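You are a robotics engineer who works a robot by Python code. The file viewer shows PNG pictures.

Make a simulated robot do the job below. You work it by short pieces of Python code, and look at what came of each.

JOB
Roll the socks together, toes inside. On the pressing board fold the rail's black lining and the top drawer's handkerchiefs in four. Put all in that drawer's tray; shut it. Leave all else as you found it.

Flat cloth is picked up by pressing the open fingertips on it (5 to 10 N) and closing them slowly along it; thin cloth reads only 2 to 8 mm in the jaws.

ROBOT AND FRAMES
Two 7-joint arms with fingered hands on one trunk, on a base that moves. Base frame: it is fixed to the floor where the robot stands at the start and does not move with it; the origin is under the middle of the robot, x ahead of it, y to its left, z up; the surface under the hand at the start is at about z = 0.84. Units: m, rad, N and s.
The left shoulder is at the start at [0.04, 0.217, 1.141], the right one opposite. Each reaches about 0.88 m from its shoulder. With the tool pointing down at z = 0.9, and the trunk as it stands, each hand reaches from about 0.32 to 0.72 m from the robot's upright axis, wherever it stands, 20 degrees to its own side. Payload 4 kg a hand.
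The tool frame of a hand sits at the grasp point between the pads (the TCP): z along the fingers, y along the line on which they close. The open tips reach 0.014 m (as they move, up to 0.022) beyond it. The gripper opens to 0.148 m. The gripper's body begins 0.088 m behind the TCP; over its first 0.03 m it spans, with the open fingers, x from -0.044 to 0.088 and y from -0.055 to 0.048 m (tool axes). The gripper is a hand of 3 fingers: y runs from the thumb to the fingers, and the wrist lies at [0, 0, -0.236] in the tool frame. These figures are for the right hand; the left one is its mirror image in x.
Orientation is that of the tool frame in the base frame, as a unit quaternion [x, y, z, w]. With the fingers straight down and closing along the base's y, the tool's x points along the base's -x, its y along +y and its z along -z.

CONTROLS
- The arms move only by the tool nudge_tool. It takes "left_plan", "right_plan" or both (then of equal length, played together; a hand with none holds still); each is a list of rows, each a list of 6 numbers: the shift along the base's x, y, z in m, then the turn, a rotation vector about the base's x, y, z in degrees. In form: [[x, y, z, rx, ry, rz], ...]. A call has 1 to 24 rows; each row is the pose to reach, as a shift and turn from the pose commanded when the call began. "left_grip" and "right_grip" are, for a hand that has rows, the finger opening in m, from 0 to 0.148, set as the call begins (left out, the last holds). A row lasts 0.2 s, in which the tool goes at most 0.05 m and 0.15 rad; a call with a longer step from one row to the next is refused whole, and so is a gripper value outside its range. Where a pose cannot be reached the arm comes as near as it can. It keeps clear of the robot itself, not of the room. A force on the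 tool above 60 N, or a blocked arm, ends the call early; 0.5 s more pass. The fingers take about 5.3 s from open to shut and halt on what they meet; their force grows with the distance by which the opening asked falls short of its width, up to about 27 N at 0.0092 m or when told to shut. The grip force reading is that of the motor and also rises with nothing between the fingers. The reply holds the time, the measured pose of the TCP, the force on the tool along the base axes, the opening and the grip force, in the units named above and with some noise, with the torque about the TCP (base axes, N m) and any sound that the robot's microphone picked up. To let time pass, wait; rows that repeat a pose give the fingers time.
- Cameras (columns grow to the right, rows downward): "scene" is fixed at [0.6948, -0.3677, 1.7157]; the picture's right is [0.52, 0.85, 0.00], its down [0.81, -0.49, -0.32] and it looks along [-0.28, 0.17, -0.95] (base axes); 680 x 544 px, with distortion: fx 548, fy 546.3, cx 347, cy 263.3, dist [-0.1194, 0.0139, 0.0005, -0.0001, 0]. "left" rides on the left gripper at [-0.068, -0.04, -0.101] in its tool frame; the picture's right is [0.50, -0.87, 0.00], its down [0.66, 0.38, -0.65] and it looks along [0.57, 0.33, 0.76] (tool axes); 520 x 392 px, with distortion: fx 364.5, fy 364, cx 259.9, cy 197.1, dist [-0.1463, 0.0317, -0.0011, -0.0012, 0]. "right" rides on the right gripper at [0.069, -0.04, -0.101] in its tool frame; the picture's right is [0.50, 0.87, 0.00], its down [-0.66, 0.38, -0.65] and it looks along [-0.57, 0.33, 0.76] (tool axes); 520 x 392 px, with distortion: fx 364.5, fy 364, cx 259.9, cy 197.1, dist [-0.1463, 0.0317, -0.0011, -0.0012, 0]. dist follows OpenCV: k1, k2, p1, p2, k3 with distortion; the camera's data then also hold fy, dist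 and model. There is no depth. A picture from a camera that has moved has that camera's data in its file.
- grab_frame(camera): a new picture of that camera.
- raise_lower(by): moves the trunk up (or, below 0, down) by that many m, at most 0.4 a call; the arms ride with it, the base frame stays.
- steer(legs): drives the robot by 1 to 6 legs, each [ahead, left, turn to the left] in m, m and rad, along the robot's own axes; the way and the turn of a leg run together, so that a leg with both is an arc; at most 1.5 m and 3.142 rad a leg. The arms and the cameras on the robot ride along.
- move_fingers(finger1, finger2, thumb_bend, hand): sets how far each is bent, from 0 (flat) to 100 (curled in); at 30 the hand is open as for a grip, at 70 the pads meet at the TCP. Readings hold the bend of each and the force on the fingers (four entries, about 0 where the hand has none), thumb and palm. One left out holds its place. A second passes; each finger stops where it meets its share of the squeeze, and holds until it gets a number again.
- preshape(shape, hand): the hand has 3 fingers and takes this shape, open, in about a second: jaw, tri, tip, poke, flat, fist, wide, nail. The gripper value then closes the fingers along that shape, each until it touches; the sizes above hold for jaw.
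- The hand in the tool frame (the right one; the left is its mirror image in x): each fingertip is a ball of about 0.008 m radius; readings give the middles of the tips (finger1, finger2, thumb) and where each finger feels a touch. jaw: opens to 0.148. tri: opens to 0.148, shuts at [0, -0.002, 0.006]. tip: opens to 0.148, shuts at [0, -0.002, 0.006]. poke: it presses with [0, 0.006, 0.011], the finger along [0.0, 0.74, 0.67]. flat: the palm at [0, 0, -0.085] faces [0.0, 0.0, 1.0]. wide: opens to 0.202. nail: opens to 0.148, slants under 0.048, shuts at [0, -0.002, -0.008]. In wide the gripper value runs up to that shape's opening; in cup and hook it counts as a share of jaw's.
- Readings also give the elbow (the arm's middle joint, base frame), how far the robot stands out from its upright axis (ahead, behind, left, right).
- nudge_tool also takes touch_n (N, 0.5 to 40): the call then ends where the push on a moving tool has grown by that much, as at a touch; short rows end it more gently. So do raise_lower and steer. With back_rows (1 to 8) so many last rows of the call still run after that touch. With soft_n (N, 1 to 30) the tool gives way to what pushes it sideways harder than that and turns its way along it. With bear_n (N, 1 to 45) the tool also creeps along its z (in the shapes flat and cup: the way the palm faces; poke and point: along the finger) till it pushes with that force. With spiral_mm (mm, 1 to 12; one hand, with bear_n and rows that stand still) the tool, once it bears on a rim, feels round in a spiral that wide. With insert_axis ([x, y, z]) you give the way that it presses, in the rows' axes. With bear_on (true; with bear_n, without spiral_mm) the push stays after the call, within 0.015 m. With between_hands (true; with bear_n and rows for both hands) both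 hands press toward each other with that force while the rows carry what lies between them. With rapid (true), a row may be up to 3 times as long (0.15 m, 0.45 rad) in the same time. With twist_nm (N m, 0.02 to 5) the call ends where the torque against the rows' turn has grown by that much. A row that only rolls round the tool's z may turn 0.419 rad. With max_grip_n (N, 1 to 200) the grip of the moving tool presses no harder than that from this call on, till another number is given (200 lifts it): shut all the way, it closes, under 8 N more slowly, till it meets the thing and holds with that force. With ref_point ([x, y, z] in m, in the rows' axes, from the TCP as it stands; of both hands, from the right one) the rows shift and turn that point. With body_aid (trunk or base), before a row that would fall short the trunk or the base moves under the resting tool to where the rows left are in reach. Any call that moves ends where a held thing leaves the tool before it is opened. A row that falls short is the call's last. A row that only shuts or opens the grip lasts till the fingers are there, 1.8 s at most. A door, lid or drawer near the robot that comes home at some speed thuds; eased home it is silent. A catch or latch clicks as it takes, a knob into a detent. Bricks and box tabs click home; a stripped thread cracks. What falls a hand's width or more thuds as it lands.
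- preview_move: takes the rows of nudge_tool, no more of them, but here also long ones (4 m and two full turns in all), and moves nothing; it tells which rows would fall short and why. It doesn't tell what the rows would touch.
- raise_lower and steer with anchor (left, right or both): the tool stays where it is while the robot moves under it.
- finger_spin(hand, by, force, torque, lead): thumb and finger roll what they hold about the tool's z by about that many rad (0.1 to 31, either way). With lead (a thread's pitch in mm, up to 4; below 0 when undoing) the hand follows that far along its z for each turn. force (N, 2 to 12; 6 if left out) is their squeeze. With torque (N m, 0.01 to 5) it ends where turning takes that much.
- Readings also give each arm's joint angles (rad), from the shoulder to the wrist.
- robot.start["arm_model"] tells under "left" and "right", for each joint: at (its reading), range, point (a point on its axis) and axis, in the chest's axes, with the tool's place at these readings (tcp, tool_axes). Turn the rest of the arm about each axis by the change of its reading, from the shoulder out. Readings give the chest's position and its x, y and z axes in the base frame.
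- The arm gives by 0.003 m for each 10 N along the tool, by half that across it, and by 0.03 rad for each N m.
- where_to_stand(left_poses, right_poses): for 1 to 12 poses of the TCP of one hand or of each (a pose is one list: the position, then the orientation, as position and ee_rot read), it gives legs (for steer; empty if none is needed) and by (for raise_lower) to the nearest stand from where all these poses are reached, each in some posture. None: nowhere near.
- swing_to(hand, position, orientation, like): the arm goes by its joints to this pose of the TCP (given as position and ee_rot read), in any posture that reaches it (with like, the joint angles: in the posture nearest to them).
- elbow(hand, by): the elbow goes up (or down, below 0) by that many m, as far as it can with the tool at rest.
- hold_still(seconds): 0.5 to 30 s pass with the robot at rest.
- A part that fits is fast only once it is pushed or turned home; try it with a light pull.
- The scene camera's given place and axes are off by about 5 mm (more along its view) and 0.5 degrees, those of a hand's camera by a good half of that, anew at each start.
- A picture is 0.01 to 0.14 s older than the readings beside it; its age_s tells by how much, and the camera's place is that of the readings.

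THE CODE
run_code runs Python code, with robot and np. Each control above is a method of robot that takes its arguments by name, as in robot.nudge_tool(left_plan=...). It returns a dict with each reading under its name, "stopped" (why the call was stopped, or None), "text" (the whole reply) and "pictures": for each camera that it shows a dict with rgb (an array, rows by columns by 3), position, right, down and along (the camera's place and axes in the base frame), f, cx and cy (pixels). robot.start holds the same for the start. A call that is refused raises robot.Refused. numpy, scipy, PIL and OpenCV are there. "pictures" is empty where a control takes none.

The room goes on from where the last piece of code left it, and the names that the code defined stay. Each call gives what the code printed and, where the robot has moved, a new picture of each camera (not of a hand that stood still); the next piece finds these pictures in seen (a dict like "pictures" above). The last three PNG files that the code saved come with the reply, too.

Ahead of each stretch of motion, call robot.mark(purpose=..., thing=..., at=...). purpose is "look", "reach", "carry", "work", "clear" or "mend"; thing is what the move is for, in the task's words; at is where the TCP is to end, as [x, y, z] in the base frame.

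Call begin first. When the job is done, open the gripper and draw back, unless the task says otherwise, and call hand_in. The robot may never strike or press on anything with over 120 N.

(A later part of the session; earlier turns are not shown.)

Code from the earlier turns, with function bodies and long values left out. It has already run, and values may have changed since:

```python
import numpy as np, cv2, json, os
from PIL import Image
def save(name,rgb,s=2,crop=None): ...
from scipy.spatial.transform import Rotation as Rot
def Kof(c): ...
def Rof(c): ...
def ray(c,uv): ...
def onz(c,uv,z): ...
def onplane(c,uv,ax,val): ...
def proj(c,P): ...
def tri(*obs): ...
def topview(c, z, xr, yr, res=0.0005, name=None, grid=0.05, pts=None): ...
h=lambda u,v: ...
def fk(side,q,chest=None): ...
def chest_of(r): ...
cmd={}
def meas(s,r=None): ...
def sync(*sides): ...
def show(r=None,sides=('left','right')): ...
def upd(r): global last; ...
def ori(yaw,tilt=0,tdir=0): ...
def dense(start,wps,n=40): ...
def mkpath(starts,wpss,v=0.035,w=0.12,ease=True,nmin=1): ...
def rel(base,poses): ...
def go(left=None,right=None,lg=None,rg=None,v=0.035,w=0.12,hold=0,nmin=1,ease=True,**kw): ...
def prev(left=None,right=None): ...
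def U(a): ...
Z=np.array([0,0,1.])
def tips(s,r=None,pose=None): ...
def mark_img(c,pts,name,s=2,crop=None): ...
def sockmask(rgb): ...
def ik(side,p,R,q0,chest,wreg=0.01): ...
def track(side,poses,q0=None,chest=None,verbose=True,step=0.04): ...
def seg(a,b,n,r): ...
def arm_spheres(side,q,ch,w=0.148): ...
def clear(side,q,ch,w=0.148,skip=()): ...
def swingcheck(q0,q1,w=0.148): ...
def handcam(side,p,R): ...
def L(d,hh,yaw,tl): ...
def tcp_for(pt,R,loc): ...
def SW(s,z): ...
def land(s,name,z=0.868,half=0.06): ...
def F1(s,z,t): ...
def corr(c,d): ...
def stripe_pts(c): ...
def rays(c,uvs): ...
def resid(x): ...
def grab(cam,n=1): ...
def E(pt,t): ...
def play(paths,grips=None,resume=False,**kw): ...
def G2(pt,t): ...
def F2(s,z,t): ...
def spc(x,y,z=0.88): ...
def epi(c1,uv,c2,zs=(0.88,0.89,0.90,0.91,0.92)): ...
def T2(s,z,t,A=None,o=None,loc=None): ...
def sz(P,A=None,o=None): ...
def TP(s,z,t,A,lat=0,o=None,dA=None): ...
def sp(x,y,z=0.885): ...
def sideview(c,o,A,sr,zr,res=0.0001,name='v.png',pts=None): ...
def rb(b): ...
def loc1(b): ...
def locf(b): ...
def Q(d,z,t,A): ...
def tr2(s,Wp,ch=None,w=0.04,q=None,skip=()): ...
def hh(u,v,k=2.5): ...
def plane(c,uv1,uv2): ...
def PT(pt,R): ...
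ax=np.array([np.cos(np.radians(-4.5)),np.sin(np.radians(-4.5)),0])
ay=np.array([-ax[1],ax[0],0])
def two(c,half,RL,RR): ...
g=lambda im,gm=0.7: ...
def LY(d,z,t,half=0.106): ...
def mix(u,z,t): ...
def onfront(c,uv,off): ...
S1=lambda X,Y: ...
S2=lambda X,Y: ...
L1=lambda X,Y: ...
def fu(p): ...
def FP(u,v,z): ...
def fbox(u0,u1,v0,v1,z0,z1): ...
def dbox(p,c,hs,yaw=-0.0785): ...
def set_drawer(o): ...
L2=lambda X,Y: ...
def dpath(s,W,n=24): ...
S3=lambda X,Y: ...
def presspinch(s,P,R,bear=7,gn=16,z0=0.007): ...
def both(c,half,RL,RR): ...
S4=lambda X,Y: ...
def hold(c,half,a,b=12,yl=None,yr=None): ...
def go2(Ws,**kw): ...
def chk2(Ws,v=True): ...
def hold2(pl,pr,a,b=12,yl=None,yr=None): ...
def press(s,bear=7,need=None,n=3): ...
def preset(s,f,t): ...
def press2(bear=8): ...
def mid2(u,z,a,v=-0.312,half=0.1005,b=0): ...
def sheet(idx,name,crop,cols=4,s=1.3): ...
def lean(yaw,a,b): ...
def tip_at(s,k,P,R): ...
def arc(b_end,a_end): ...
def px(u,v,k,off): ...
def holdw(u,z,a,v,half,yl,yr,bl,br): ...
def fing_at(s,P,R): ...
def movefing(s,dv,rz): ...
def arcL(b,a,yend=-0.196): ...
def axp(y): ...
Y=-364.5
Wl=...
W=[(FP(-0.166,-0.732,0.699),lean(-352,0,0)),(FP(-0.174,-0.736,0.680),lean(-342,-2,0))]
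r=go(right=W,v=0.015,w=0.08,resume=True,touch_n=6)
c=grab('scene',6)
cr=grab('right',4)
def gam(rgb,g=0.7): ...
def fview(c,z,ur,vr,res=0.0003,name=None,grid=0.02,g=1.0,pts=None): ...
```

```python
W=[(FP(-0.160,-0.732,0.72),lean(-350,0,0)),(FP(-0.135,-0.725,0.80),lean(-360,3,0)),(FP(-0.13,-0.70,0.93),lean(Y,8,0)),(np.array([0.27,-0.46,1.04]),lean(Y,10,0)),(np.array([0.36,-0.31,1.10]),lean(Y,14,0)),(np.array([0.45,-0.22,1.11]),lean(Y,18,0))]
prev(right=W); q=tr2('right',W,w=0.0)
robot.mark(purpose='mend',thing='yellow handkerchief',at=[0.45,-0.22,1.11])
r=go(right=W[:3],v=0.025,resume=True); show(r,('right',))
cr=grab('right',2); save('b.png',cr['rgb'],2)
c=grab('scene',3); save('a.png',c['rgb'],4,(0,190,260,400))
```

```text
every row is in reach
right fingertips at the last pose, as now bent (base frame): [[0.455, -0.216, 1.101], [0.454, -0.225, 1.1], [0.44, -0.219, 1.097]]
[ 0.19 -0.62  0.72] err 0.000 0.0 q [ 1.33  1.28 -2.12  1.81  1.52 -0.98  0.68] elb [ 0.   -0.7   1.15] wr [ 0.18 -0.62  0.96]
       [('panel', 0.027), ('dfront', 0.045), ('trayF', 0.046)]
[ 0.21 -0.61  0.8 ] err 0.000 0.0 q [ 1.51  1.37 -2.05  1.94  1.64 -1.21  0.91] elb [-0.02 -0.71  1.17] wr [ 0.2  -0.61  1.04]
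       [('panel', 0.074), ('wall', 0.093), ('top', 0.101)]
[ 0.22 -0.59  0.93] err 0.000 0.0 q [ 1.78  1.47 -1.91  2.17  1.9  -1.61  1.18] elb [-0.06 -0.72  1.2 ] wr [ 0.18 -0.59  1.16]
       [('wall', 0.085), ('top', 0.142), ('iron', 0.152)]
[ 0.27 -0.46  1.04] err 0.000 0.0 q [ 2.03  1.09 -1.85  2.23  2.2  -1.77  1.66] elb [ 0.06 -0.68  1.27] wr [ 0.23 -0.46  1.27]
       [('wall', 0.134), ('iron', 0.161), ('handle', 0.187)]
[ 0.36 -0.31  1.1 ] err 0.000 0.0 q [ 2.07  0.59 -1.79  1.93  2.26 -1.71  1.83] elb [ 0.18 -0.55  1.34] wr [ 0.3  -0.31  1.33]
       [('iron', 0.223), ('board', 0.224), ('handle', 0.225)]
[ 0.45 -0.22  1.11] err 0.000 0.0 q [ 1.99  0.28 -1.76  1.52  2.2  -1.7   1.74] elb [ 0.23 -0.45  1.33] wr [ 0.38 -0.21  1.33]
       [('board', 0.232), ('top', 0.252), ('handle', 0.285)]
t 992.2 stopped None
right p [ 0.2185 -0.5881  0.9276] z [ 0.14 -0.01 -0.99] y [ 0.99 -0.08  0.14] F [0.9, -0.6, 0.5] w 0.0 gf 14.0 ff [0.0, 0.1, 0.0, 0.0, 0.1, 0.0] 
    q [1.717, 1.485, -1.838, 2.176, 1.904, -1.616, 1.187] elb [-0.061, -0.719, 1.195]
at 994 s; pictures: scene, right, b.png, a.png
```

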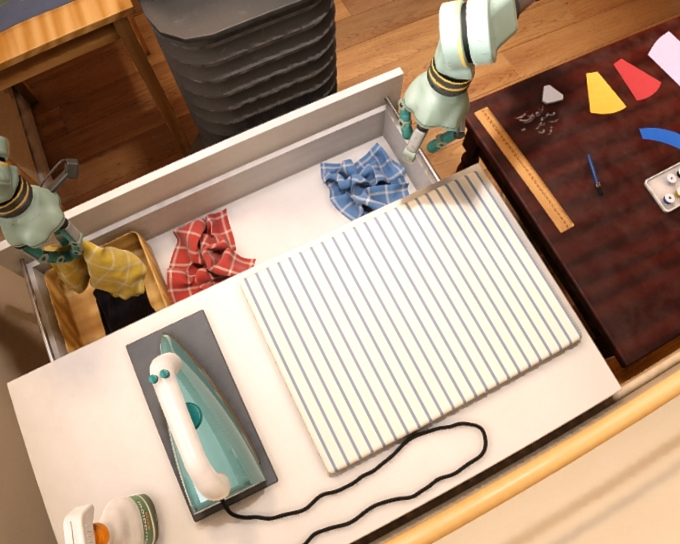

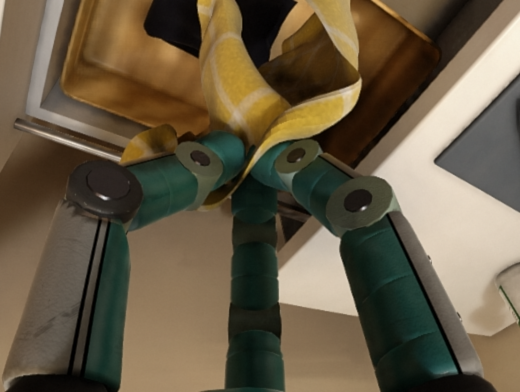

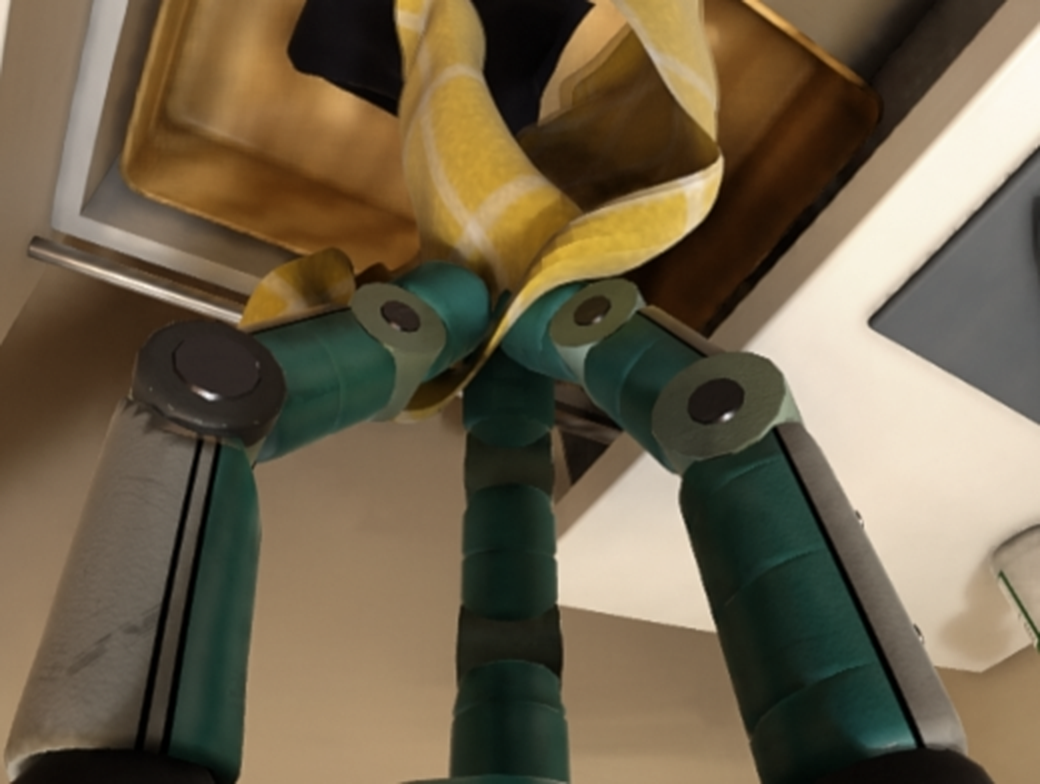

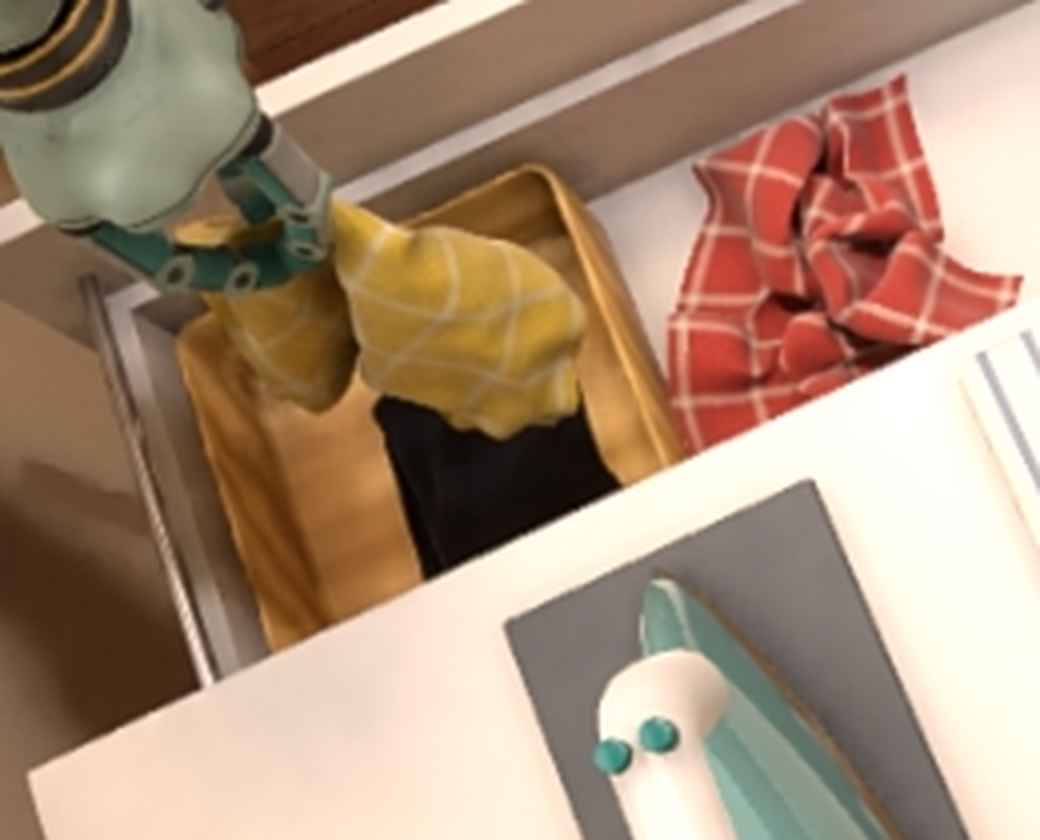

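```python
W=[(np.array([0.28,-0.44,1.02]),lean(Y,10,0)),(np.array([0.38,-0.29,1.07]),lean(Y,14,0)),(np.array([0.50,-0.20,1.06]),lean(Y,24,0))]
prev(right=W)
robot.mark(purpose='mend',thing='yellow handkerchief',at=[0.50,-0.20,1.06])
r=go(right=W,v=0.03,resume=True); show(r,('right',))
cr=grab('right',2); save('b.png',cr['rgb'],2)
cl=grab('left',2); save('c.png',cl['rgb'],2)
c=grab('scene',3); save('a.png',c['rgb'],5,(290,190,480,380))
```

```text
every row is in reach
right fingertips at the last pose, as now bent (base frame): [[0.506, -0.196, 1.051], [0.505, -0.206, 1.051], [0.491, -0.199, 1.046]]
t 998.5 stopped None
right p [ 0.5012 -0.2002  1.0579] z [ 0.41 -0.03 -0.91] y [ 0.91 -0.07  0.41] F [0.4, -1.0, 1.7] w 0.0 gf 13.9 ff [0.0, 0.0, 0.0, 0.0, 0.1, 0.0] 
    q [1.873, 0.211, -1.782, 1.452, 1.943, -1.573, 1.73] elb [0.251, -0.43, 1.296]
at 1001 s; pictures: scene, right, b.png, c.png, a.png
```

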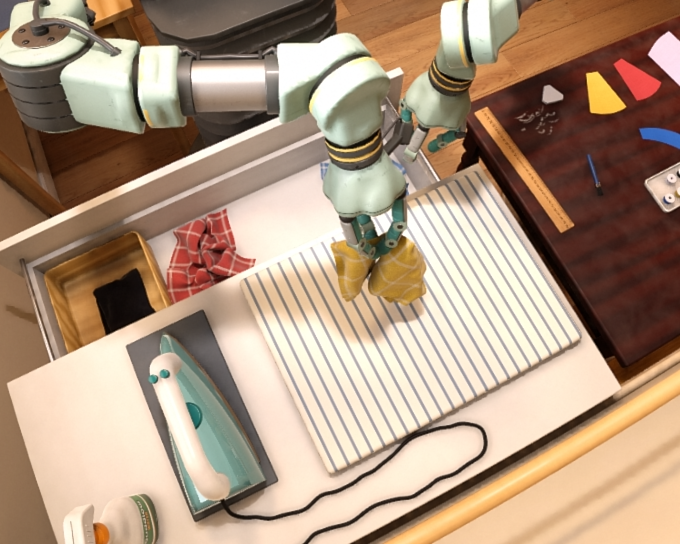

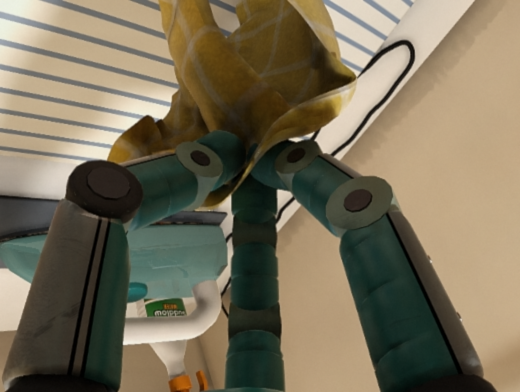

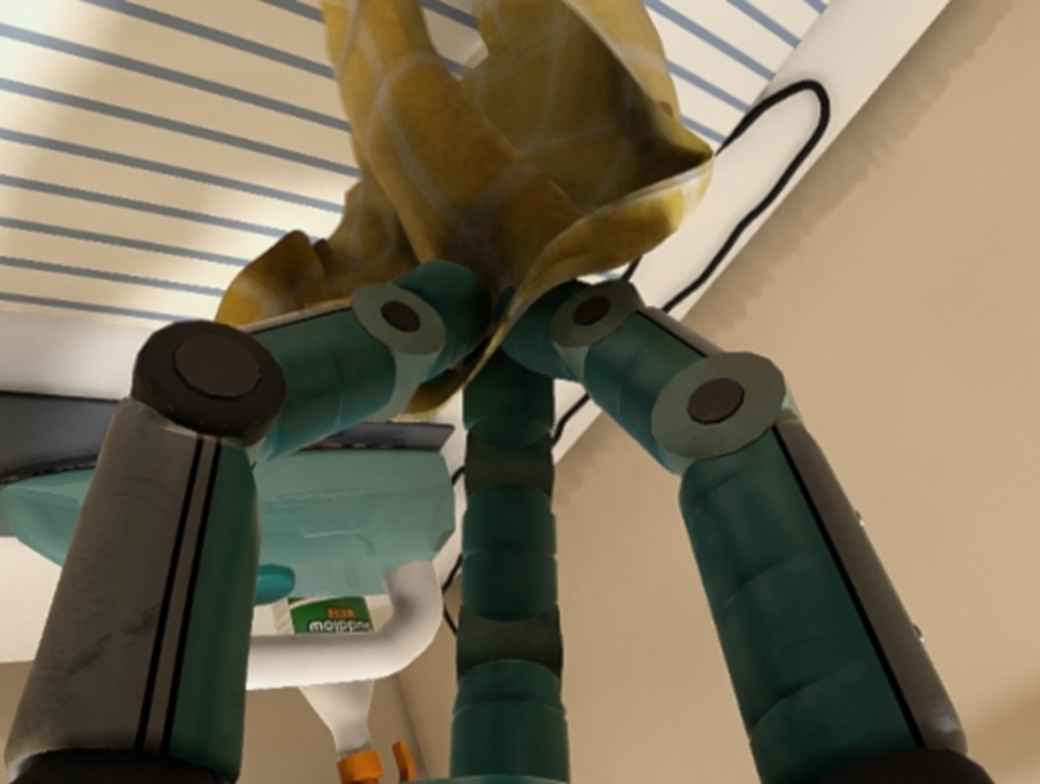

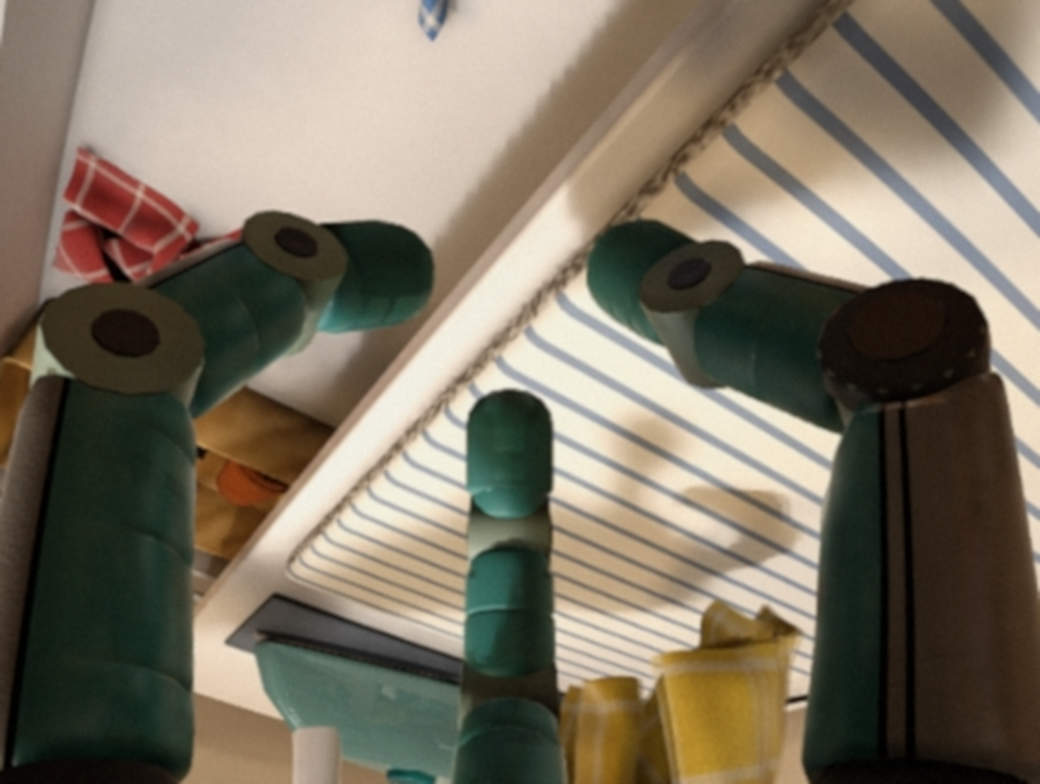

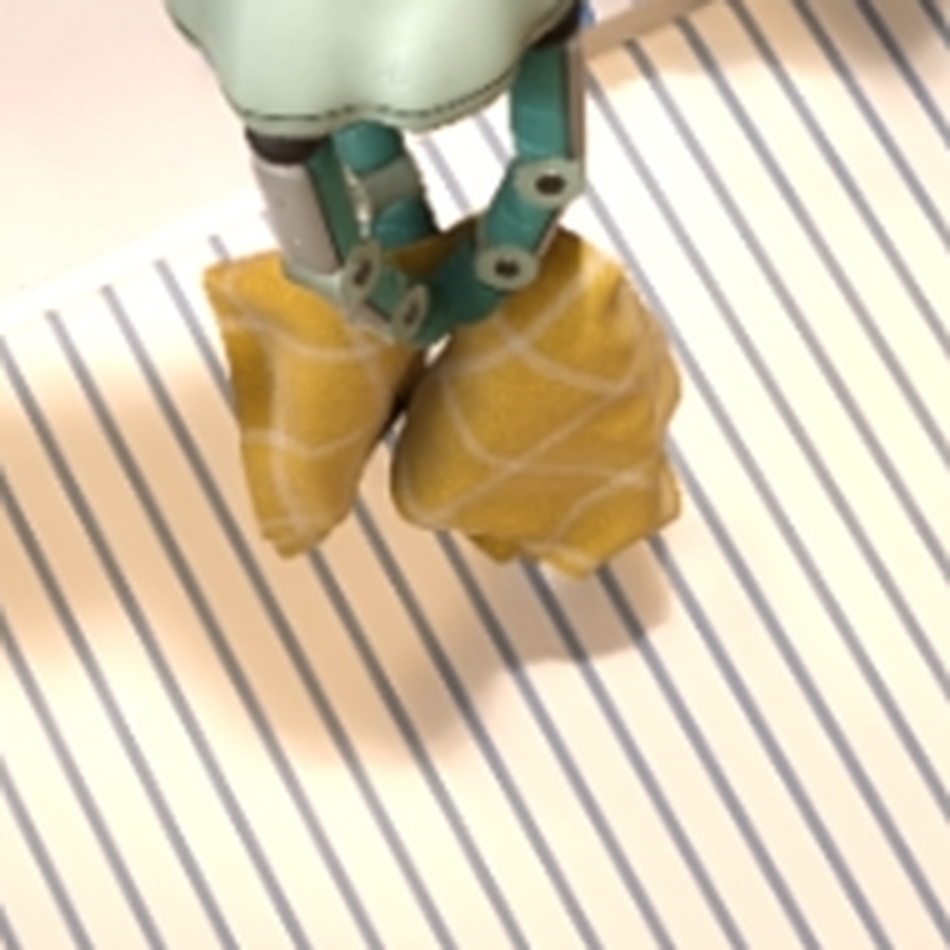

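```python
RL=ori(190,62,103)
W=[(np.array([0.42,-0.03,0.965]),ori(215,35,100)),(np.array([0.47,-0.055,0.955]),RL)]
prev(left=W); tr2('left',W,w=0.03)
robot.mark(purpose='mend',thing='yellow handkerchief',at=[0.47,-0.14,0.94])
r=go(left=W,v=0.03,w=0.13); show(r,('left',))
cr=grab('right',2); 
cl=grab('left',3); save('c.png',cl['rgb'],2)
c=grab('scene',3); save('a.png',c['rgb'],5,(290,190,480,380))
```

```text
every row is in reach
left fingertips at the last pose, as now bent (base frame): [[0.458, -0.051, 0.926], [0.46, -0.07, 0.962], [0.494, -0.054, 0.946]]
[ 0.42 -0.03  0.96] err 0.000 0.0 q [ 1.26  0.85 -1.22  1.79 -1.88  1.38  1.16] elb [0.22 0.31 1.12] wr [0.4  0.1  1.16]
       [('board', 0.083), ('top', 0.103), ('dleft', 0.197)]
[ 0.47 -0.06  0.96] err 0.000 0.0 q [ 0.94  0.8  -0.95  1.57 -1.51  1.02  0.35] elb [0.19 0.3  1.04] wr [0.42 0.15 1.07]
       [('board', 0.062), ('top', 0.082), ('dleft', 0.173)]
t 1004.4 stopped None
left p [ 0.4701 -0.0531  0.9481] z [ 0.2  -0.86 -0.47] y [-0.98 -0.2  -0.05] F [2.2, 0.7, 0.8] w 0.0328 gf 0.1 ff [0.0, 0.0, 0.0, 0.0, 0.1, 0.0] 
    q [0.93, 0.81, -0.969, 1.578, -1.478, 1.002, 0.326] elb [0.188, 0.306, 1.046]
at 1004 s; pictures: scene, left, c.png, a.png
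```

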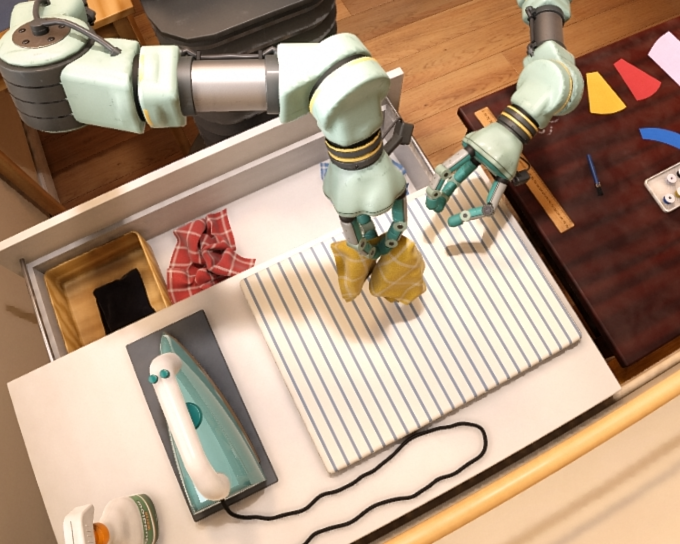

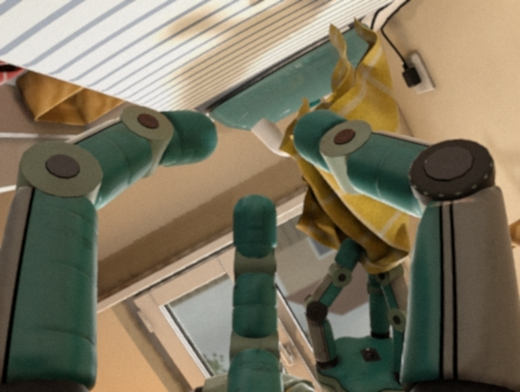

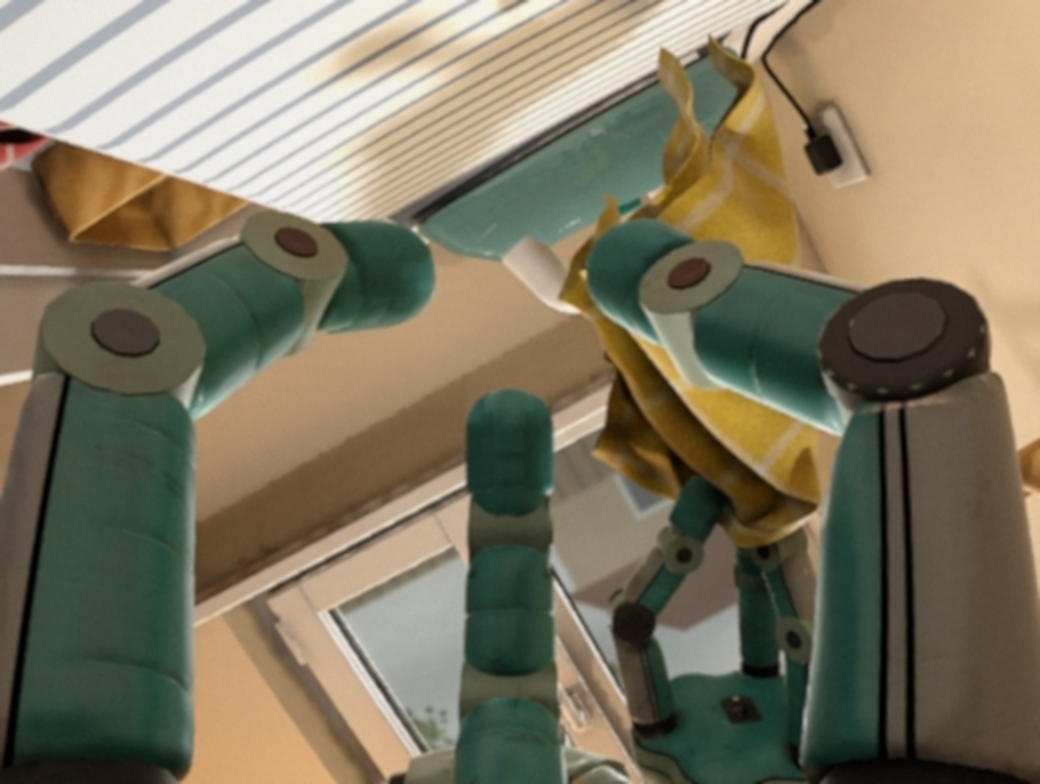

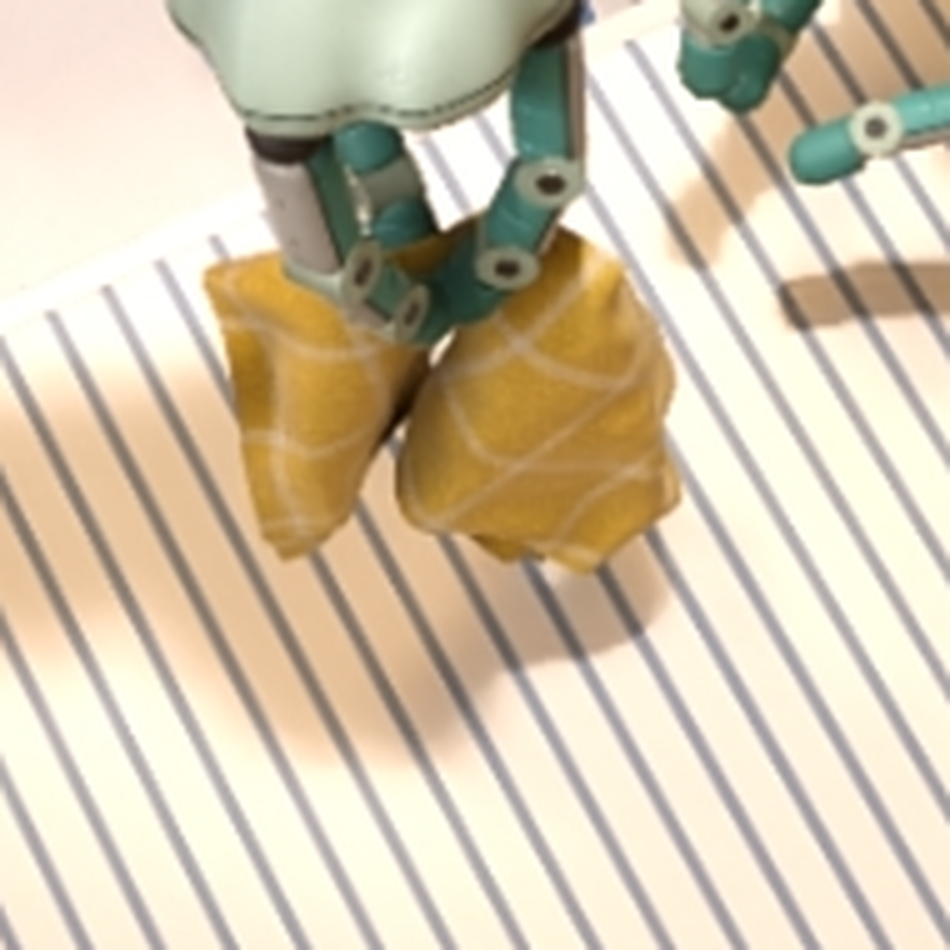

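```python
im=Image.fromarray(gam(cl['rgb'],0.8)).crop((250,0,440,300)).resize((760,1200),Image.LANCZOS).rotate(180); im.save('a.png')
save('b.png',gam(cr['rgb'],0.7),4,(90,0,390,220))
```

```text
at 1004 s; pictures: a.png, b.png
```

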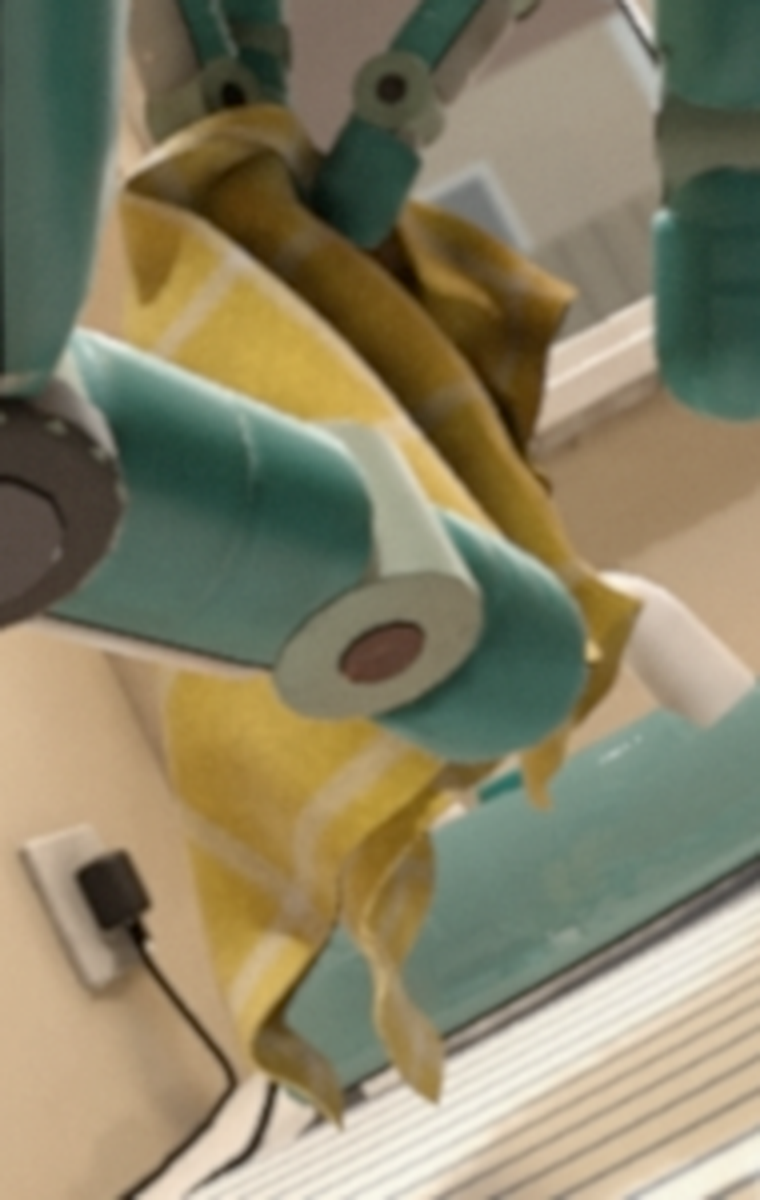

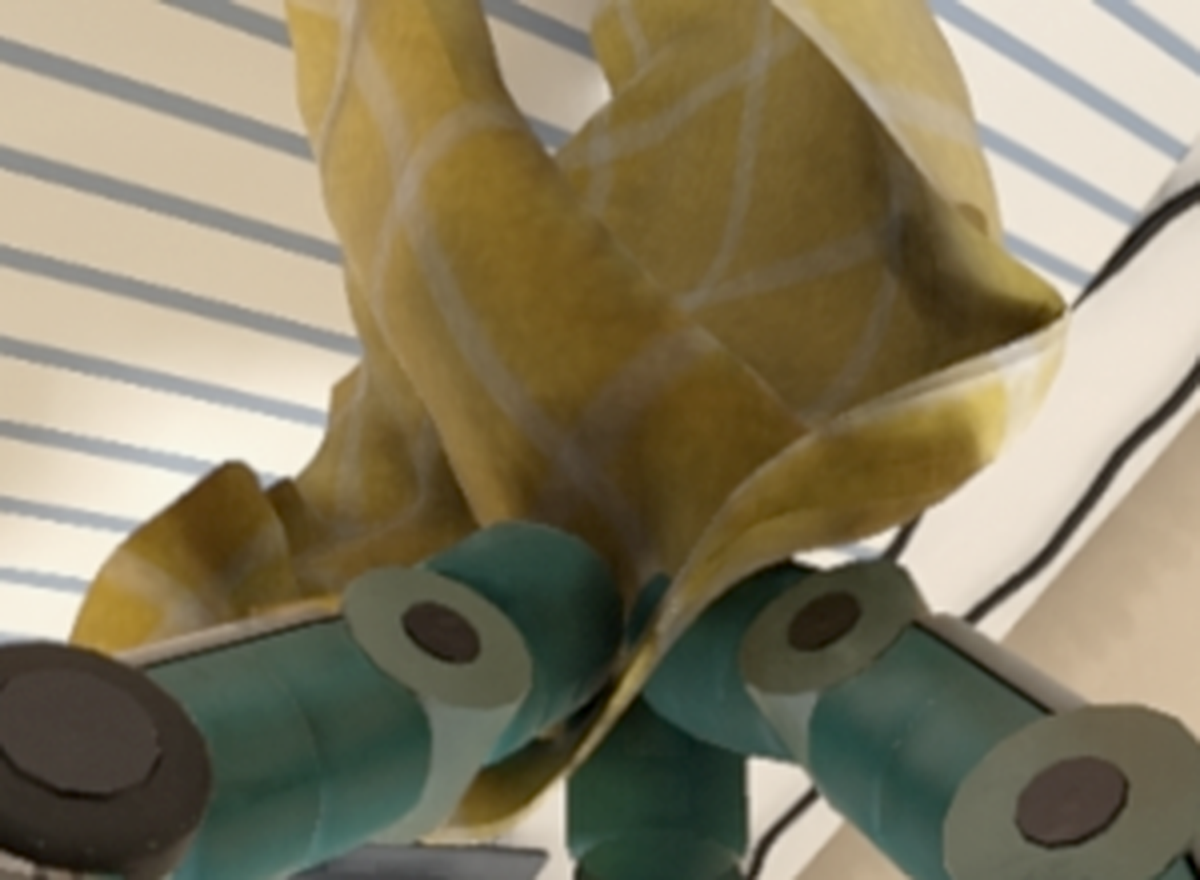

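```python
def lpx(u,v): return (250+(760-u)/4-0.5,(1200-v)/4-0.5)
C0,e=tri((cl,lpx(125,192)),(cr,px(1068,305,4,(90,0)))); print(C0,e)
C1,e=tri((cl,lpx(238,255)),(cr,px(868,88,4,(90,0)))); print(C1,e,np.linalg.norm(C1-C0))
# plane of the tube as the right camera sees it
o,d1=ray(cr,px(868,88,4,(90,0))); _,d2=ray(cr,px(775,0,4,(90,0))); n=np.cross(d1,d2)
for uv in [(238,255),(330,335),(400,420),(490,520),(598,655)]:
    ol,dl=ray(cl,lpx(*uv)); t=n@(o-ol)/(n@dl); print(uv,ol+t*dl,np.linalg.norm(ol+t*dl-C0))
for uv,L in [((400,420),0.039*2-0.005),((598,655),0.122)]:
    ol,dl=ray(cl,lpx(*uv)); b=dl@(ol-C0); cc=(ol-C0)@(ol-C0)-L*L; D=b*b-cc
    print(uv,[ol+(-b+s_*np.sqrt(max(D,0)))*dl for s_ in (-1,1)],D)
for a,b in [((590,572),(340,1125)),((510,560),(437,1100)),((677,505),(180,790))]:
    print(tri((c,px(*a,5,(290,190))),(cl,lpx(*b))))
```

```text
[ 0.5238 -0.1548  1.0474] [0.0004, 0.0004]
[ 0.5105 -0.1494  1.0258] [0.0004, 0.0004] 0.026005057497014088
(238, 255) [ 0.5108 -0.1497  1.0261] 0.0255053130280324
(330, 335) [ 0.5033 -0.1478  1.0067] 0.046179139412957065
(400, 420) [ 0.4996 -0.1471  0.9892] 0.0635277573444905
(490, 520) [ 0.4944 -0.1459  0.9688] 0.08441362692273757
(598, 655) [ 0.4896 -0.145   0.9432] 0.11015999415673715
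(400, 420) [array([ 0.4985, -0.1274,  0.9847]), array([ 0.503 , -0.2094,  1.0037])] 0.001774863899316019
(598, 655) [array([ 0.4892, -0.1037,  0.9422]), array([ 0.4903, -0.2115,  0.9448])] 0.0029093210245369067
(array([ 0.5622, -0.1722,  0.8966]), [0.0009, 0.0009])
(array([ 0.5478, -0.1892,  0.8901]), [0.0036, 0.0036])
(array([ 0.5621, -0.1552,  0.9553]), [0.0054, 0.0054])
at 1004 s; pictures: none, as the robot has not moved
```

```python
for td in (125,140,155):
    for tl in (62,):
        R_=ori(td+88,tl,td); zt=R_.apply([0,0,1]); G=np.array([0.503,-0.146,0.962])
        print(td,tl,zt.round(2)); prev(left=[(G-zt*0.06,R_),(G,R_)]); tr2('left',[(G-zt*0.06,R_),(G,R_)],w=0.03)
```

```text
125 62 [ 0.51 -0.72 -0.47]
every row is in reach
left fingertips at the last pose, as now bent (base frame): [[0.491, -0.147, 0.933], [0.501, -0.163, 0.97], [0.526, -0.135, 0.953]]
[ 0.47 -0.1   0.99] err 0.000 0.0 q [ 0.86  0.71 -0.85  1.94 -2.36  0.98  1.37] elb [0.19 0.28 1.02] wr [0.35 0.07 1.1 ]
       [('board', 0.097), ('top', 0.117), ('side', 0.188)]
[ 0.5  -0.15  0.96] err 0.000 0.0 q [ 0.88  0.57 -0.9   1.77 -2.4   0.93  1.33] elb [0.21 0.24 1.  ] wr [0.38 0.02 1.07]
       [('board', 0.069), ('top', 0.089), ('panel', 0.161)]
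140 62 [ 0.68 -0.57 -0.47]
every row is in reach
left fingertips at the last pose, as now bent (base frame): [[0.492, -0.15, 0.933], [0.506, -0.163, 0.97], [0.523, -0.13, 0.953]]
[ 0.46 -0.11  0.99] err 0.002 1.8 q [ 0.92  0.7  -1.01  2.09 -2.84  1.14  1.87] elb [0.21 0.27 1.03] wr [0.31 0.03 1.1 ]
       [('board', 0.099), ('top', 0.119), ('side', 0.196)]
[ 0.5  -0.15  0.96] err 0.002 1.7 q [ 0.95  0.58 -1.07  1.88 -2.84  1.02  1.87] elb [0.22 0.24 1.02] wr [ 0.35 -0.01  1.08]
       [('board', 0.07), ('top', 0.09), ('panel', 0.178)]
155 62 [ 0.8  -0.37 -0.47]
every row is in reach
left fingertips at the last pose, as now bent (base frame): [[0.494, -0.152, 0.933], [0.51, -0.162, 0.97], [0.518, -0.125, 0.953]]
[ 0.45 -0.12  0.99] err 0.015 11.9 q [ 1.71  0.6  -1.91  2.09 -2.84  1.14  2.73] elb [0.27 0.24 1.23] wr [ 0.31 -0.03  1.15]
       [('board', 0.112), ('top', 0.132), ('dleft', 0.244)]
[ 0.5  -0.15  0.96] err 0.013 10.9 q [ 1.63  0.51 -1.91  1.87 -2.84  1.01  2.73] elb [0.29 0.21 1.2 ] wr [ 0.35 -0.05  1.12]
       [('board', 0.081), ('top', 0.101), ('dleft', 0.219)]
at 1004 s; pictures: scene
```

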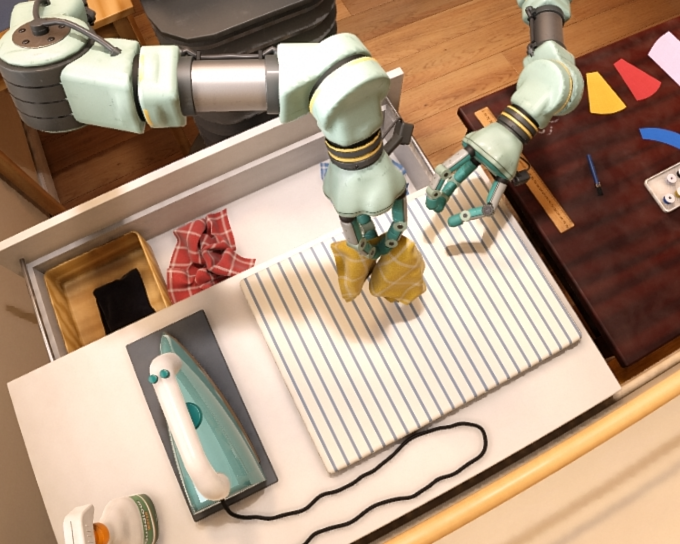

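```python
rz=Rot.from_euler('z',-30,degrees=True); pR,RR=cmd['right']; pm=meas('right')[0]
sh=np.array([-0.02,0,0.005])
mv=lambda X: pm+sh+rz.apply(np.array(X)-pm)
E=mv([0.4895,-0.142,0.943]); Cc=mv(C0); up=(Cc-E)/np.linalg.norm(Cc-E)
RL=ori(213,66,125); zt=RL.apply([0,0,1])
G=E+up*0.024+zt*0.008; print(E,Cc,G)
Wl_=[(G-zt*0.05+Z*0.007,RL)]; Wr_=[(pR+sh,rz*RR)]
prev(left=Wl_,right=Wr_)
r=go(left=Wl_,right=Wr_,v=0.02,w=0.07,resume=True,hold=3); show(r)
cr=grab('right',2); save('b.png',gam(cr['rgb'],0.8),2)
cl=grab('left',3); Image.fromarray(gam(cl['rgb'],0.8)).resize((1040,784),Image.LANCZOS).rotate(180).save('c.png')
c=grab('scene',3); save('a.png',c['rgb'],5,(290,190,480,380))
```

```text
[ 0.5001 -0.1439  0.948 ] [ 0.5234 -0.1722  1.0524] [ 0.5094 -0.156   0.9674]
every row is in reach
left fingertips at the last pose, as now bent (base frame): [[0.472, -0.121, 0.966], [0.48, -0.135, 1.003], [0.506, -0.108, 0.986]]
right fingertips at the last pose, as now bent (base frame): [[0.488, -0.199, 1.056], [0.482, -0.207, 1.056], [0.473, -0.195, 1.051]]
t 1006.9 stopped None
left p [ 0.4831 -0.1168  0.9876] z [ 0.52 -0.75 -0.41] y [-0.83 -0.56 -0.03] F [3.4, 1.0, 0.6] w 0.0328 gf 0.0 ff [0.0, 0.0, 0.0, 0.1, 0.0, 0.0] 
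    q [0.925, 0.737, -0.998, 1.906, -2.334, 0.773, 1.494] elb [0.199, 0.284, 1.034]
right p [ 0.4811 -0.2005  1.0627] z [ 0.34 -0.23 -0.91] y [ 0.75 -0.52  0.41] F [0.7, -1.2, 1.1] w 0.0 gf 14.2 ff [0.0, 0.0, 0.0, 0.1, 0.0, 0.0] 
    q [1.991, 0.066, -1.958, 1.381, 2.142, -1.674, 2.288] elb [0.245, -0.378, 1.333]
at 1008 s; pictures: scene, right, left, b.png, c.png, a.png
```

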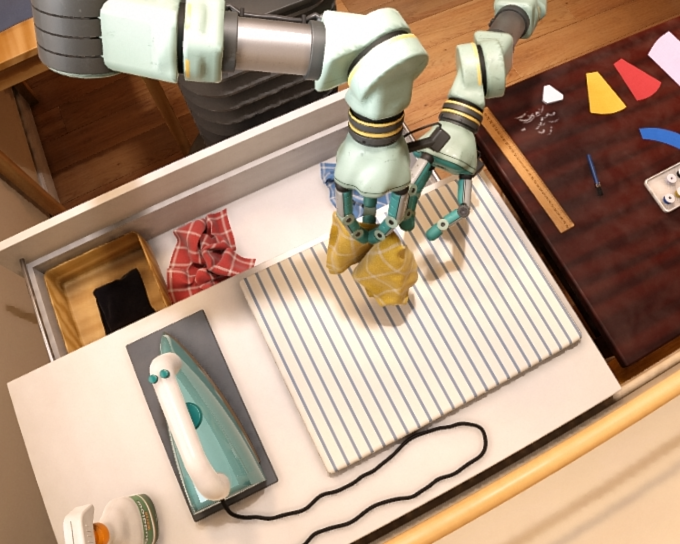

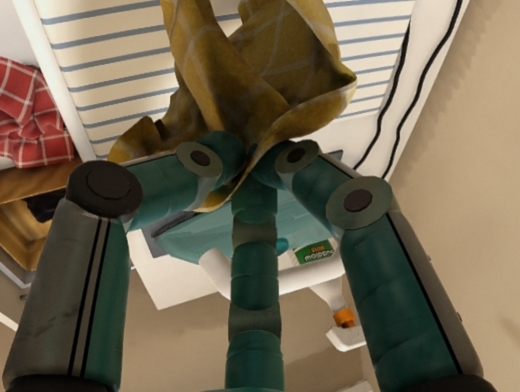

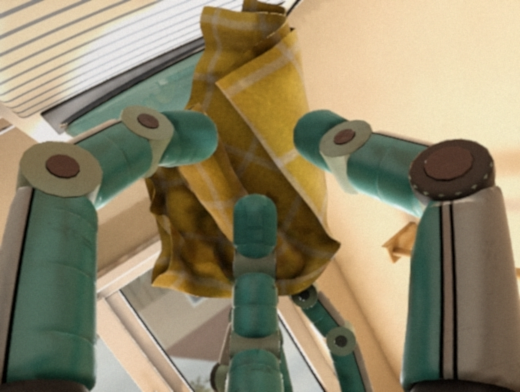

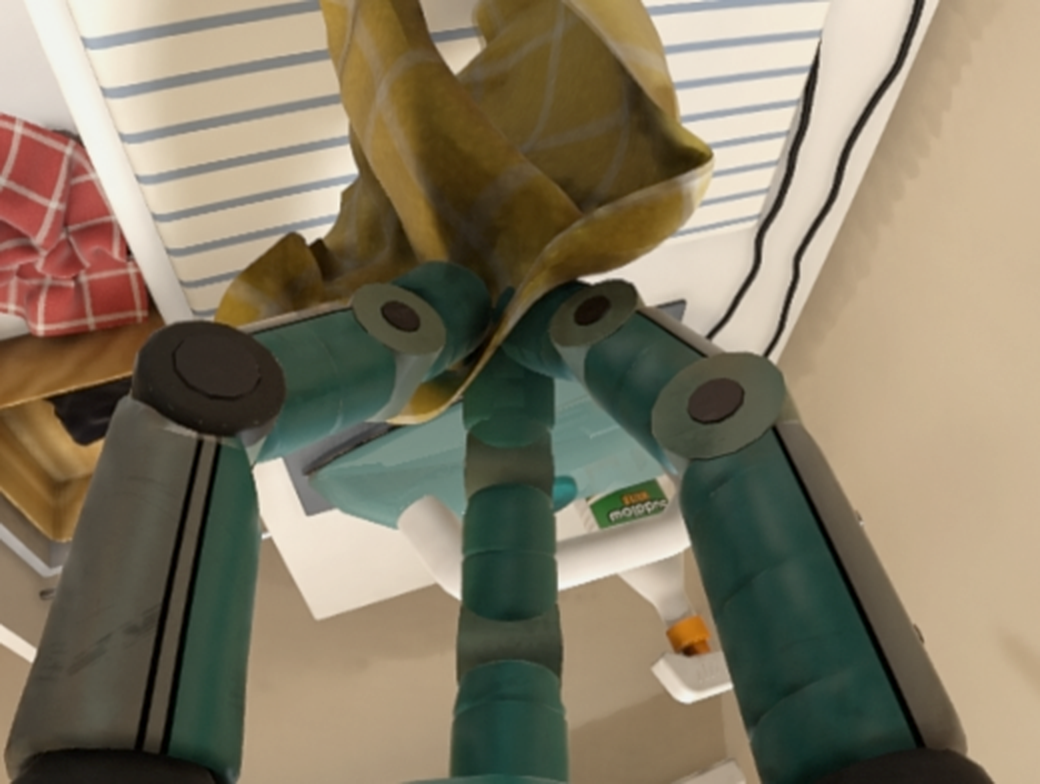

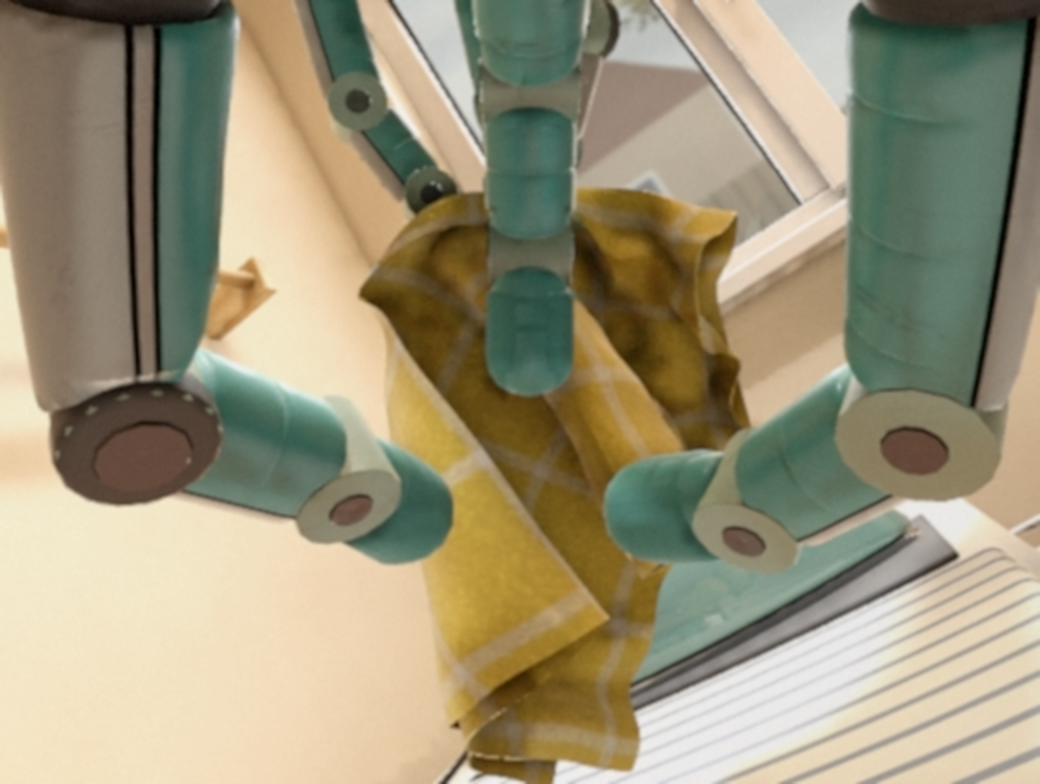

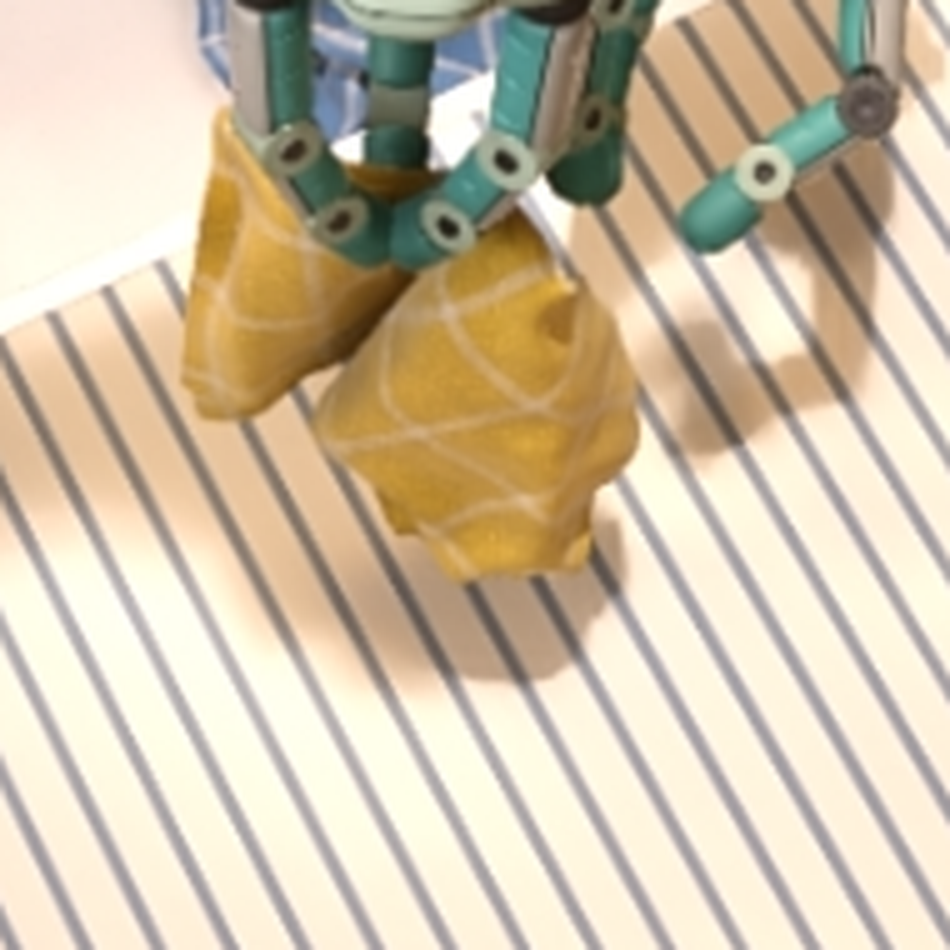

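```python
def rpx(u,v): return ((1040-u)/2-0.5,(784-v)/2-0.5)
C0,e=tri((cl,rpx(361,293)),(cr,px(713,155,2,(0,0)))); print(C0,e)
o,d1=ray(cr,px(618,48,2,(0,0))); _,d2=ray(cr,px(562,0,2,(0,0))); n=np.cross(d1,d2)
prevp=None
for uv in [(397,345),(484,460),(590,598),(607,620)]:
    ol,dl=ray(cl,rpx(*uv)); t=n@(o-ol)/(n@dl); p_=ol+t*dl; print(uv,p_,round(t,4),np.linalg.norm(p_-C0), None if prevp is None else np.linalg.norm(p_-prevp)); prevp=p_
print('predicted',E, [rpx(607,620)],proj(cl,np.array([E])))
ol,dl=ray(cl,rpx(607,620)); print(ol+dl*(dl@(E-ol)),dl@(E-ol),dl)
# end hem: stripe 0.039 from the fold
for t in (0.15,0.16,0.17,0.18): 
    o2,d2_=ray(cl,rpx(465,678)); print(t,o2+t*d2_)
```

```text
[ 0.5227 -0.1718  1.0534] [0.0003, 0.0003]
(397, 345) [ 0.5165 -0.1629  1.031 ] 0.192 0.024842606421378966 None
(484, 460) [ 0.5085 -0.1576  0.9926] 0.1755 0.06404082557094559 0.039637902697876225
(590, 598) [ 0.5003 -0.1522  0.953 ] 0.1669 0.1047428676037488 0.0408046849358191
(607, 620) [ 0.499  -0.1514  0.9471] 0.1664 0.11076302432162928 0.006029634108481069
predicted [ 0.5001 -0.1439  0.948 ] [(216.0, 81.5)] [[222.6206  77.7746]]
[ 0.4971 -0.1449  0.948 ] 0.15955405567611597 [ 0.2894 -0.9483 -0.1302]
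0.15 [ 0.522  -0.1247  0.9529]
0.16 [ 0.5267 -0.1334  0.9519]
0.17 [ 0.5314 -0.1422  0.9508]
0.18 [ 0.5362 -0.1509  0.9498]
at 1008 s; pictures: none, as the robot has not moved
```

```python
off=cmd['left'][0]-meas('left')[0]; print(off)
Gm=np.array([0.5115,-0.158,0.967])
r=go(left=[(Gm+off,RL)],v=0.015,hold=1); show(r,('left',))
cl=grab('left',3); Image.fromarray(gam(cl['rgb'],0.8)).resize((1040,784),Image.LANCZOS).rotate(180).save('c.png')
cr=grab('right',2); save('b.png',gam(cr['rgb'],0.8),2)
```

```text
[ 0.0001 -0.0018  0.0071]
t 1009.2 stopped None
left p [ 0.5109 -0.158   0.9676] z [ 0.52 -0.75 -0.41] y [-0.83 -0.56 -0.03] F [2.9, 1.0, 0.8] w 0.0328 gf 0.2 ff [0.0, 0.1, 0.0, 0.1, 0.1, 0.0] 
    q [0.939, 0.597, -1.023, 1.752, -2.361, 0.754, 1.456] elb [0.22, 0.24, 1.02]
at 1010 s; pictures: scene, left, c.png, b.png
```

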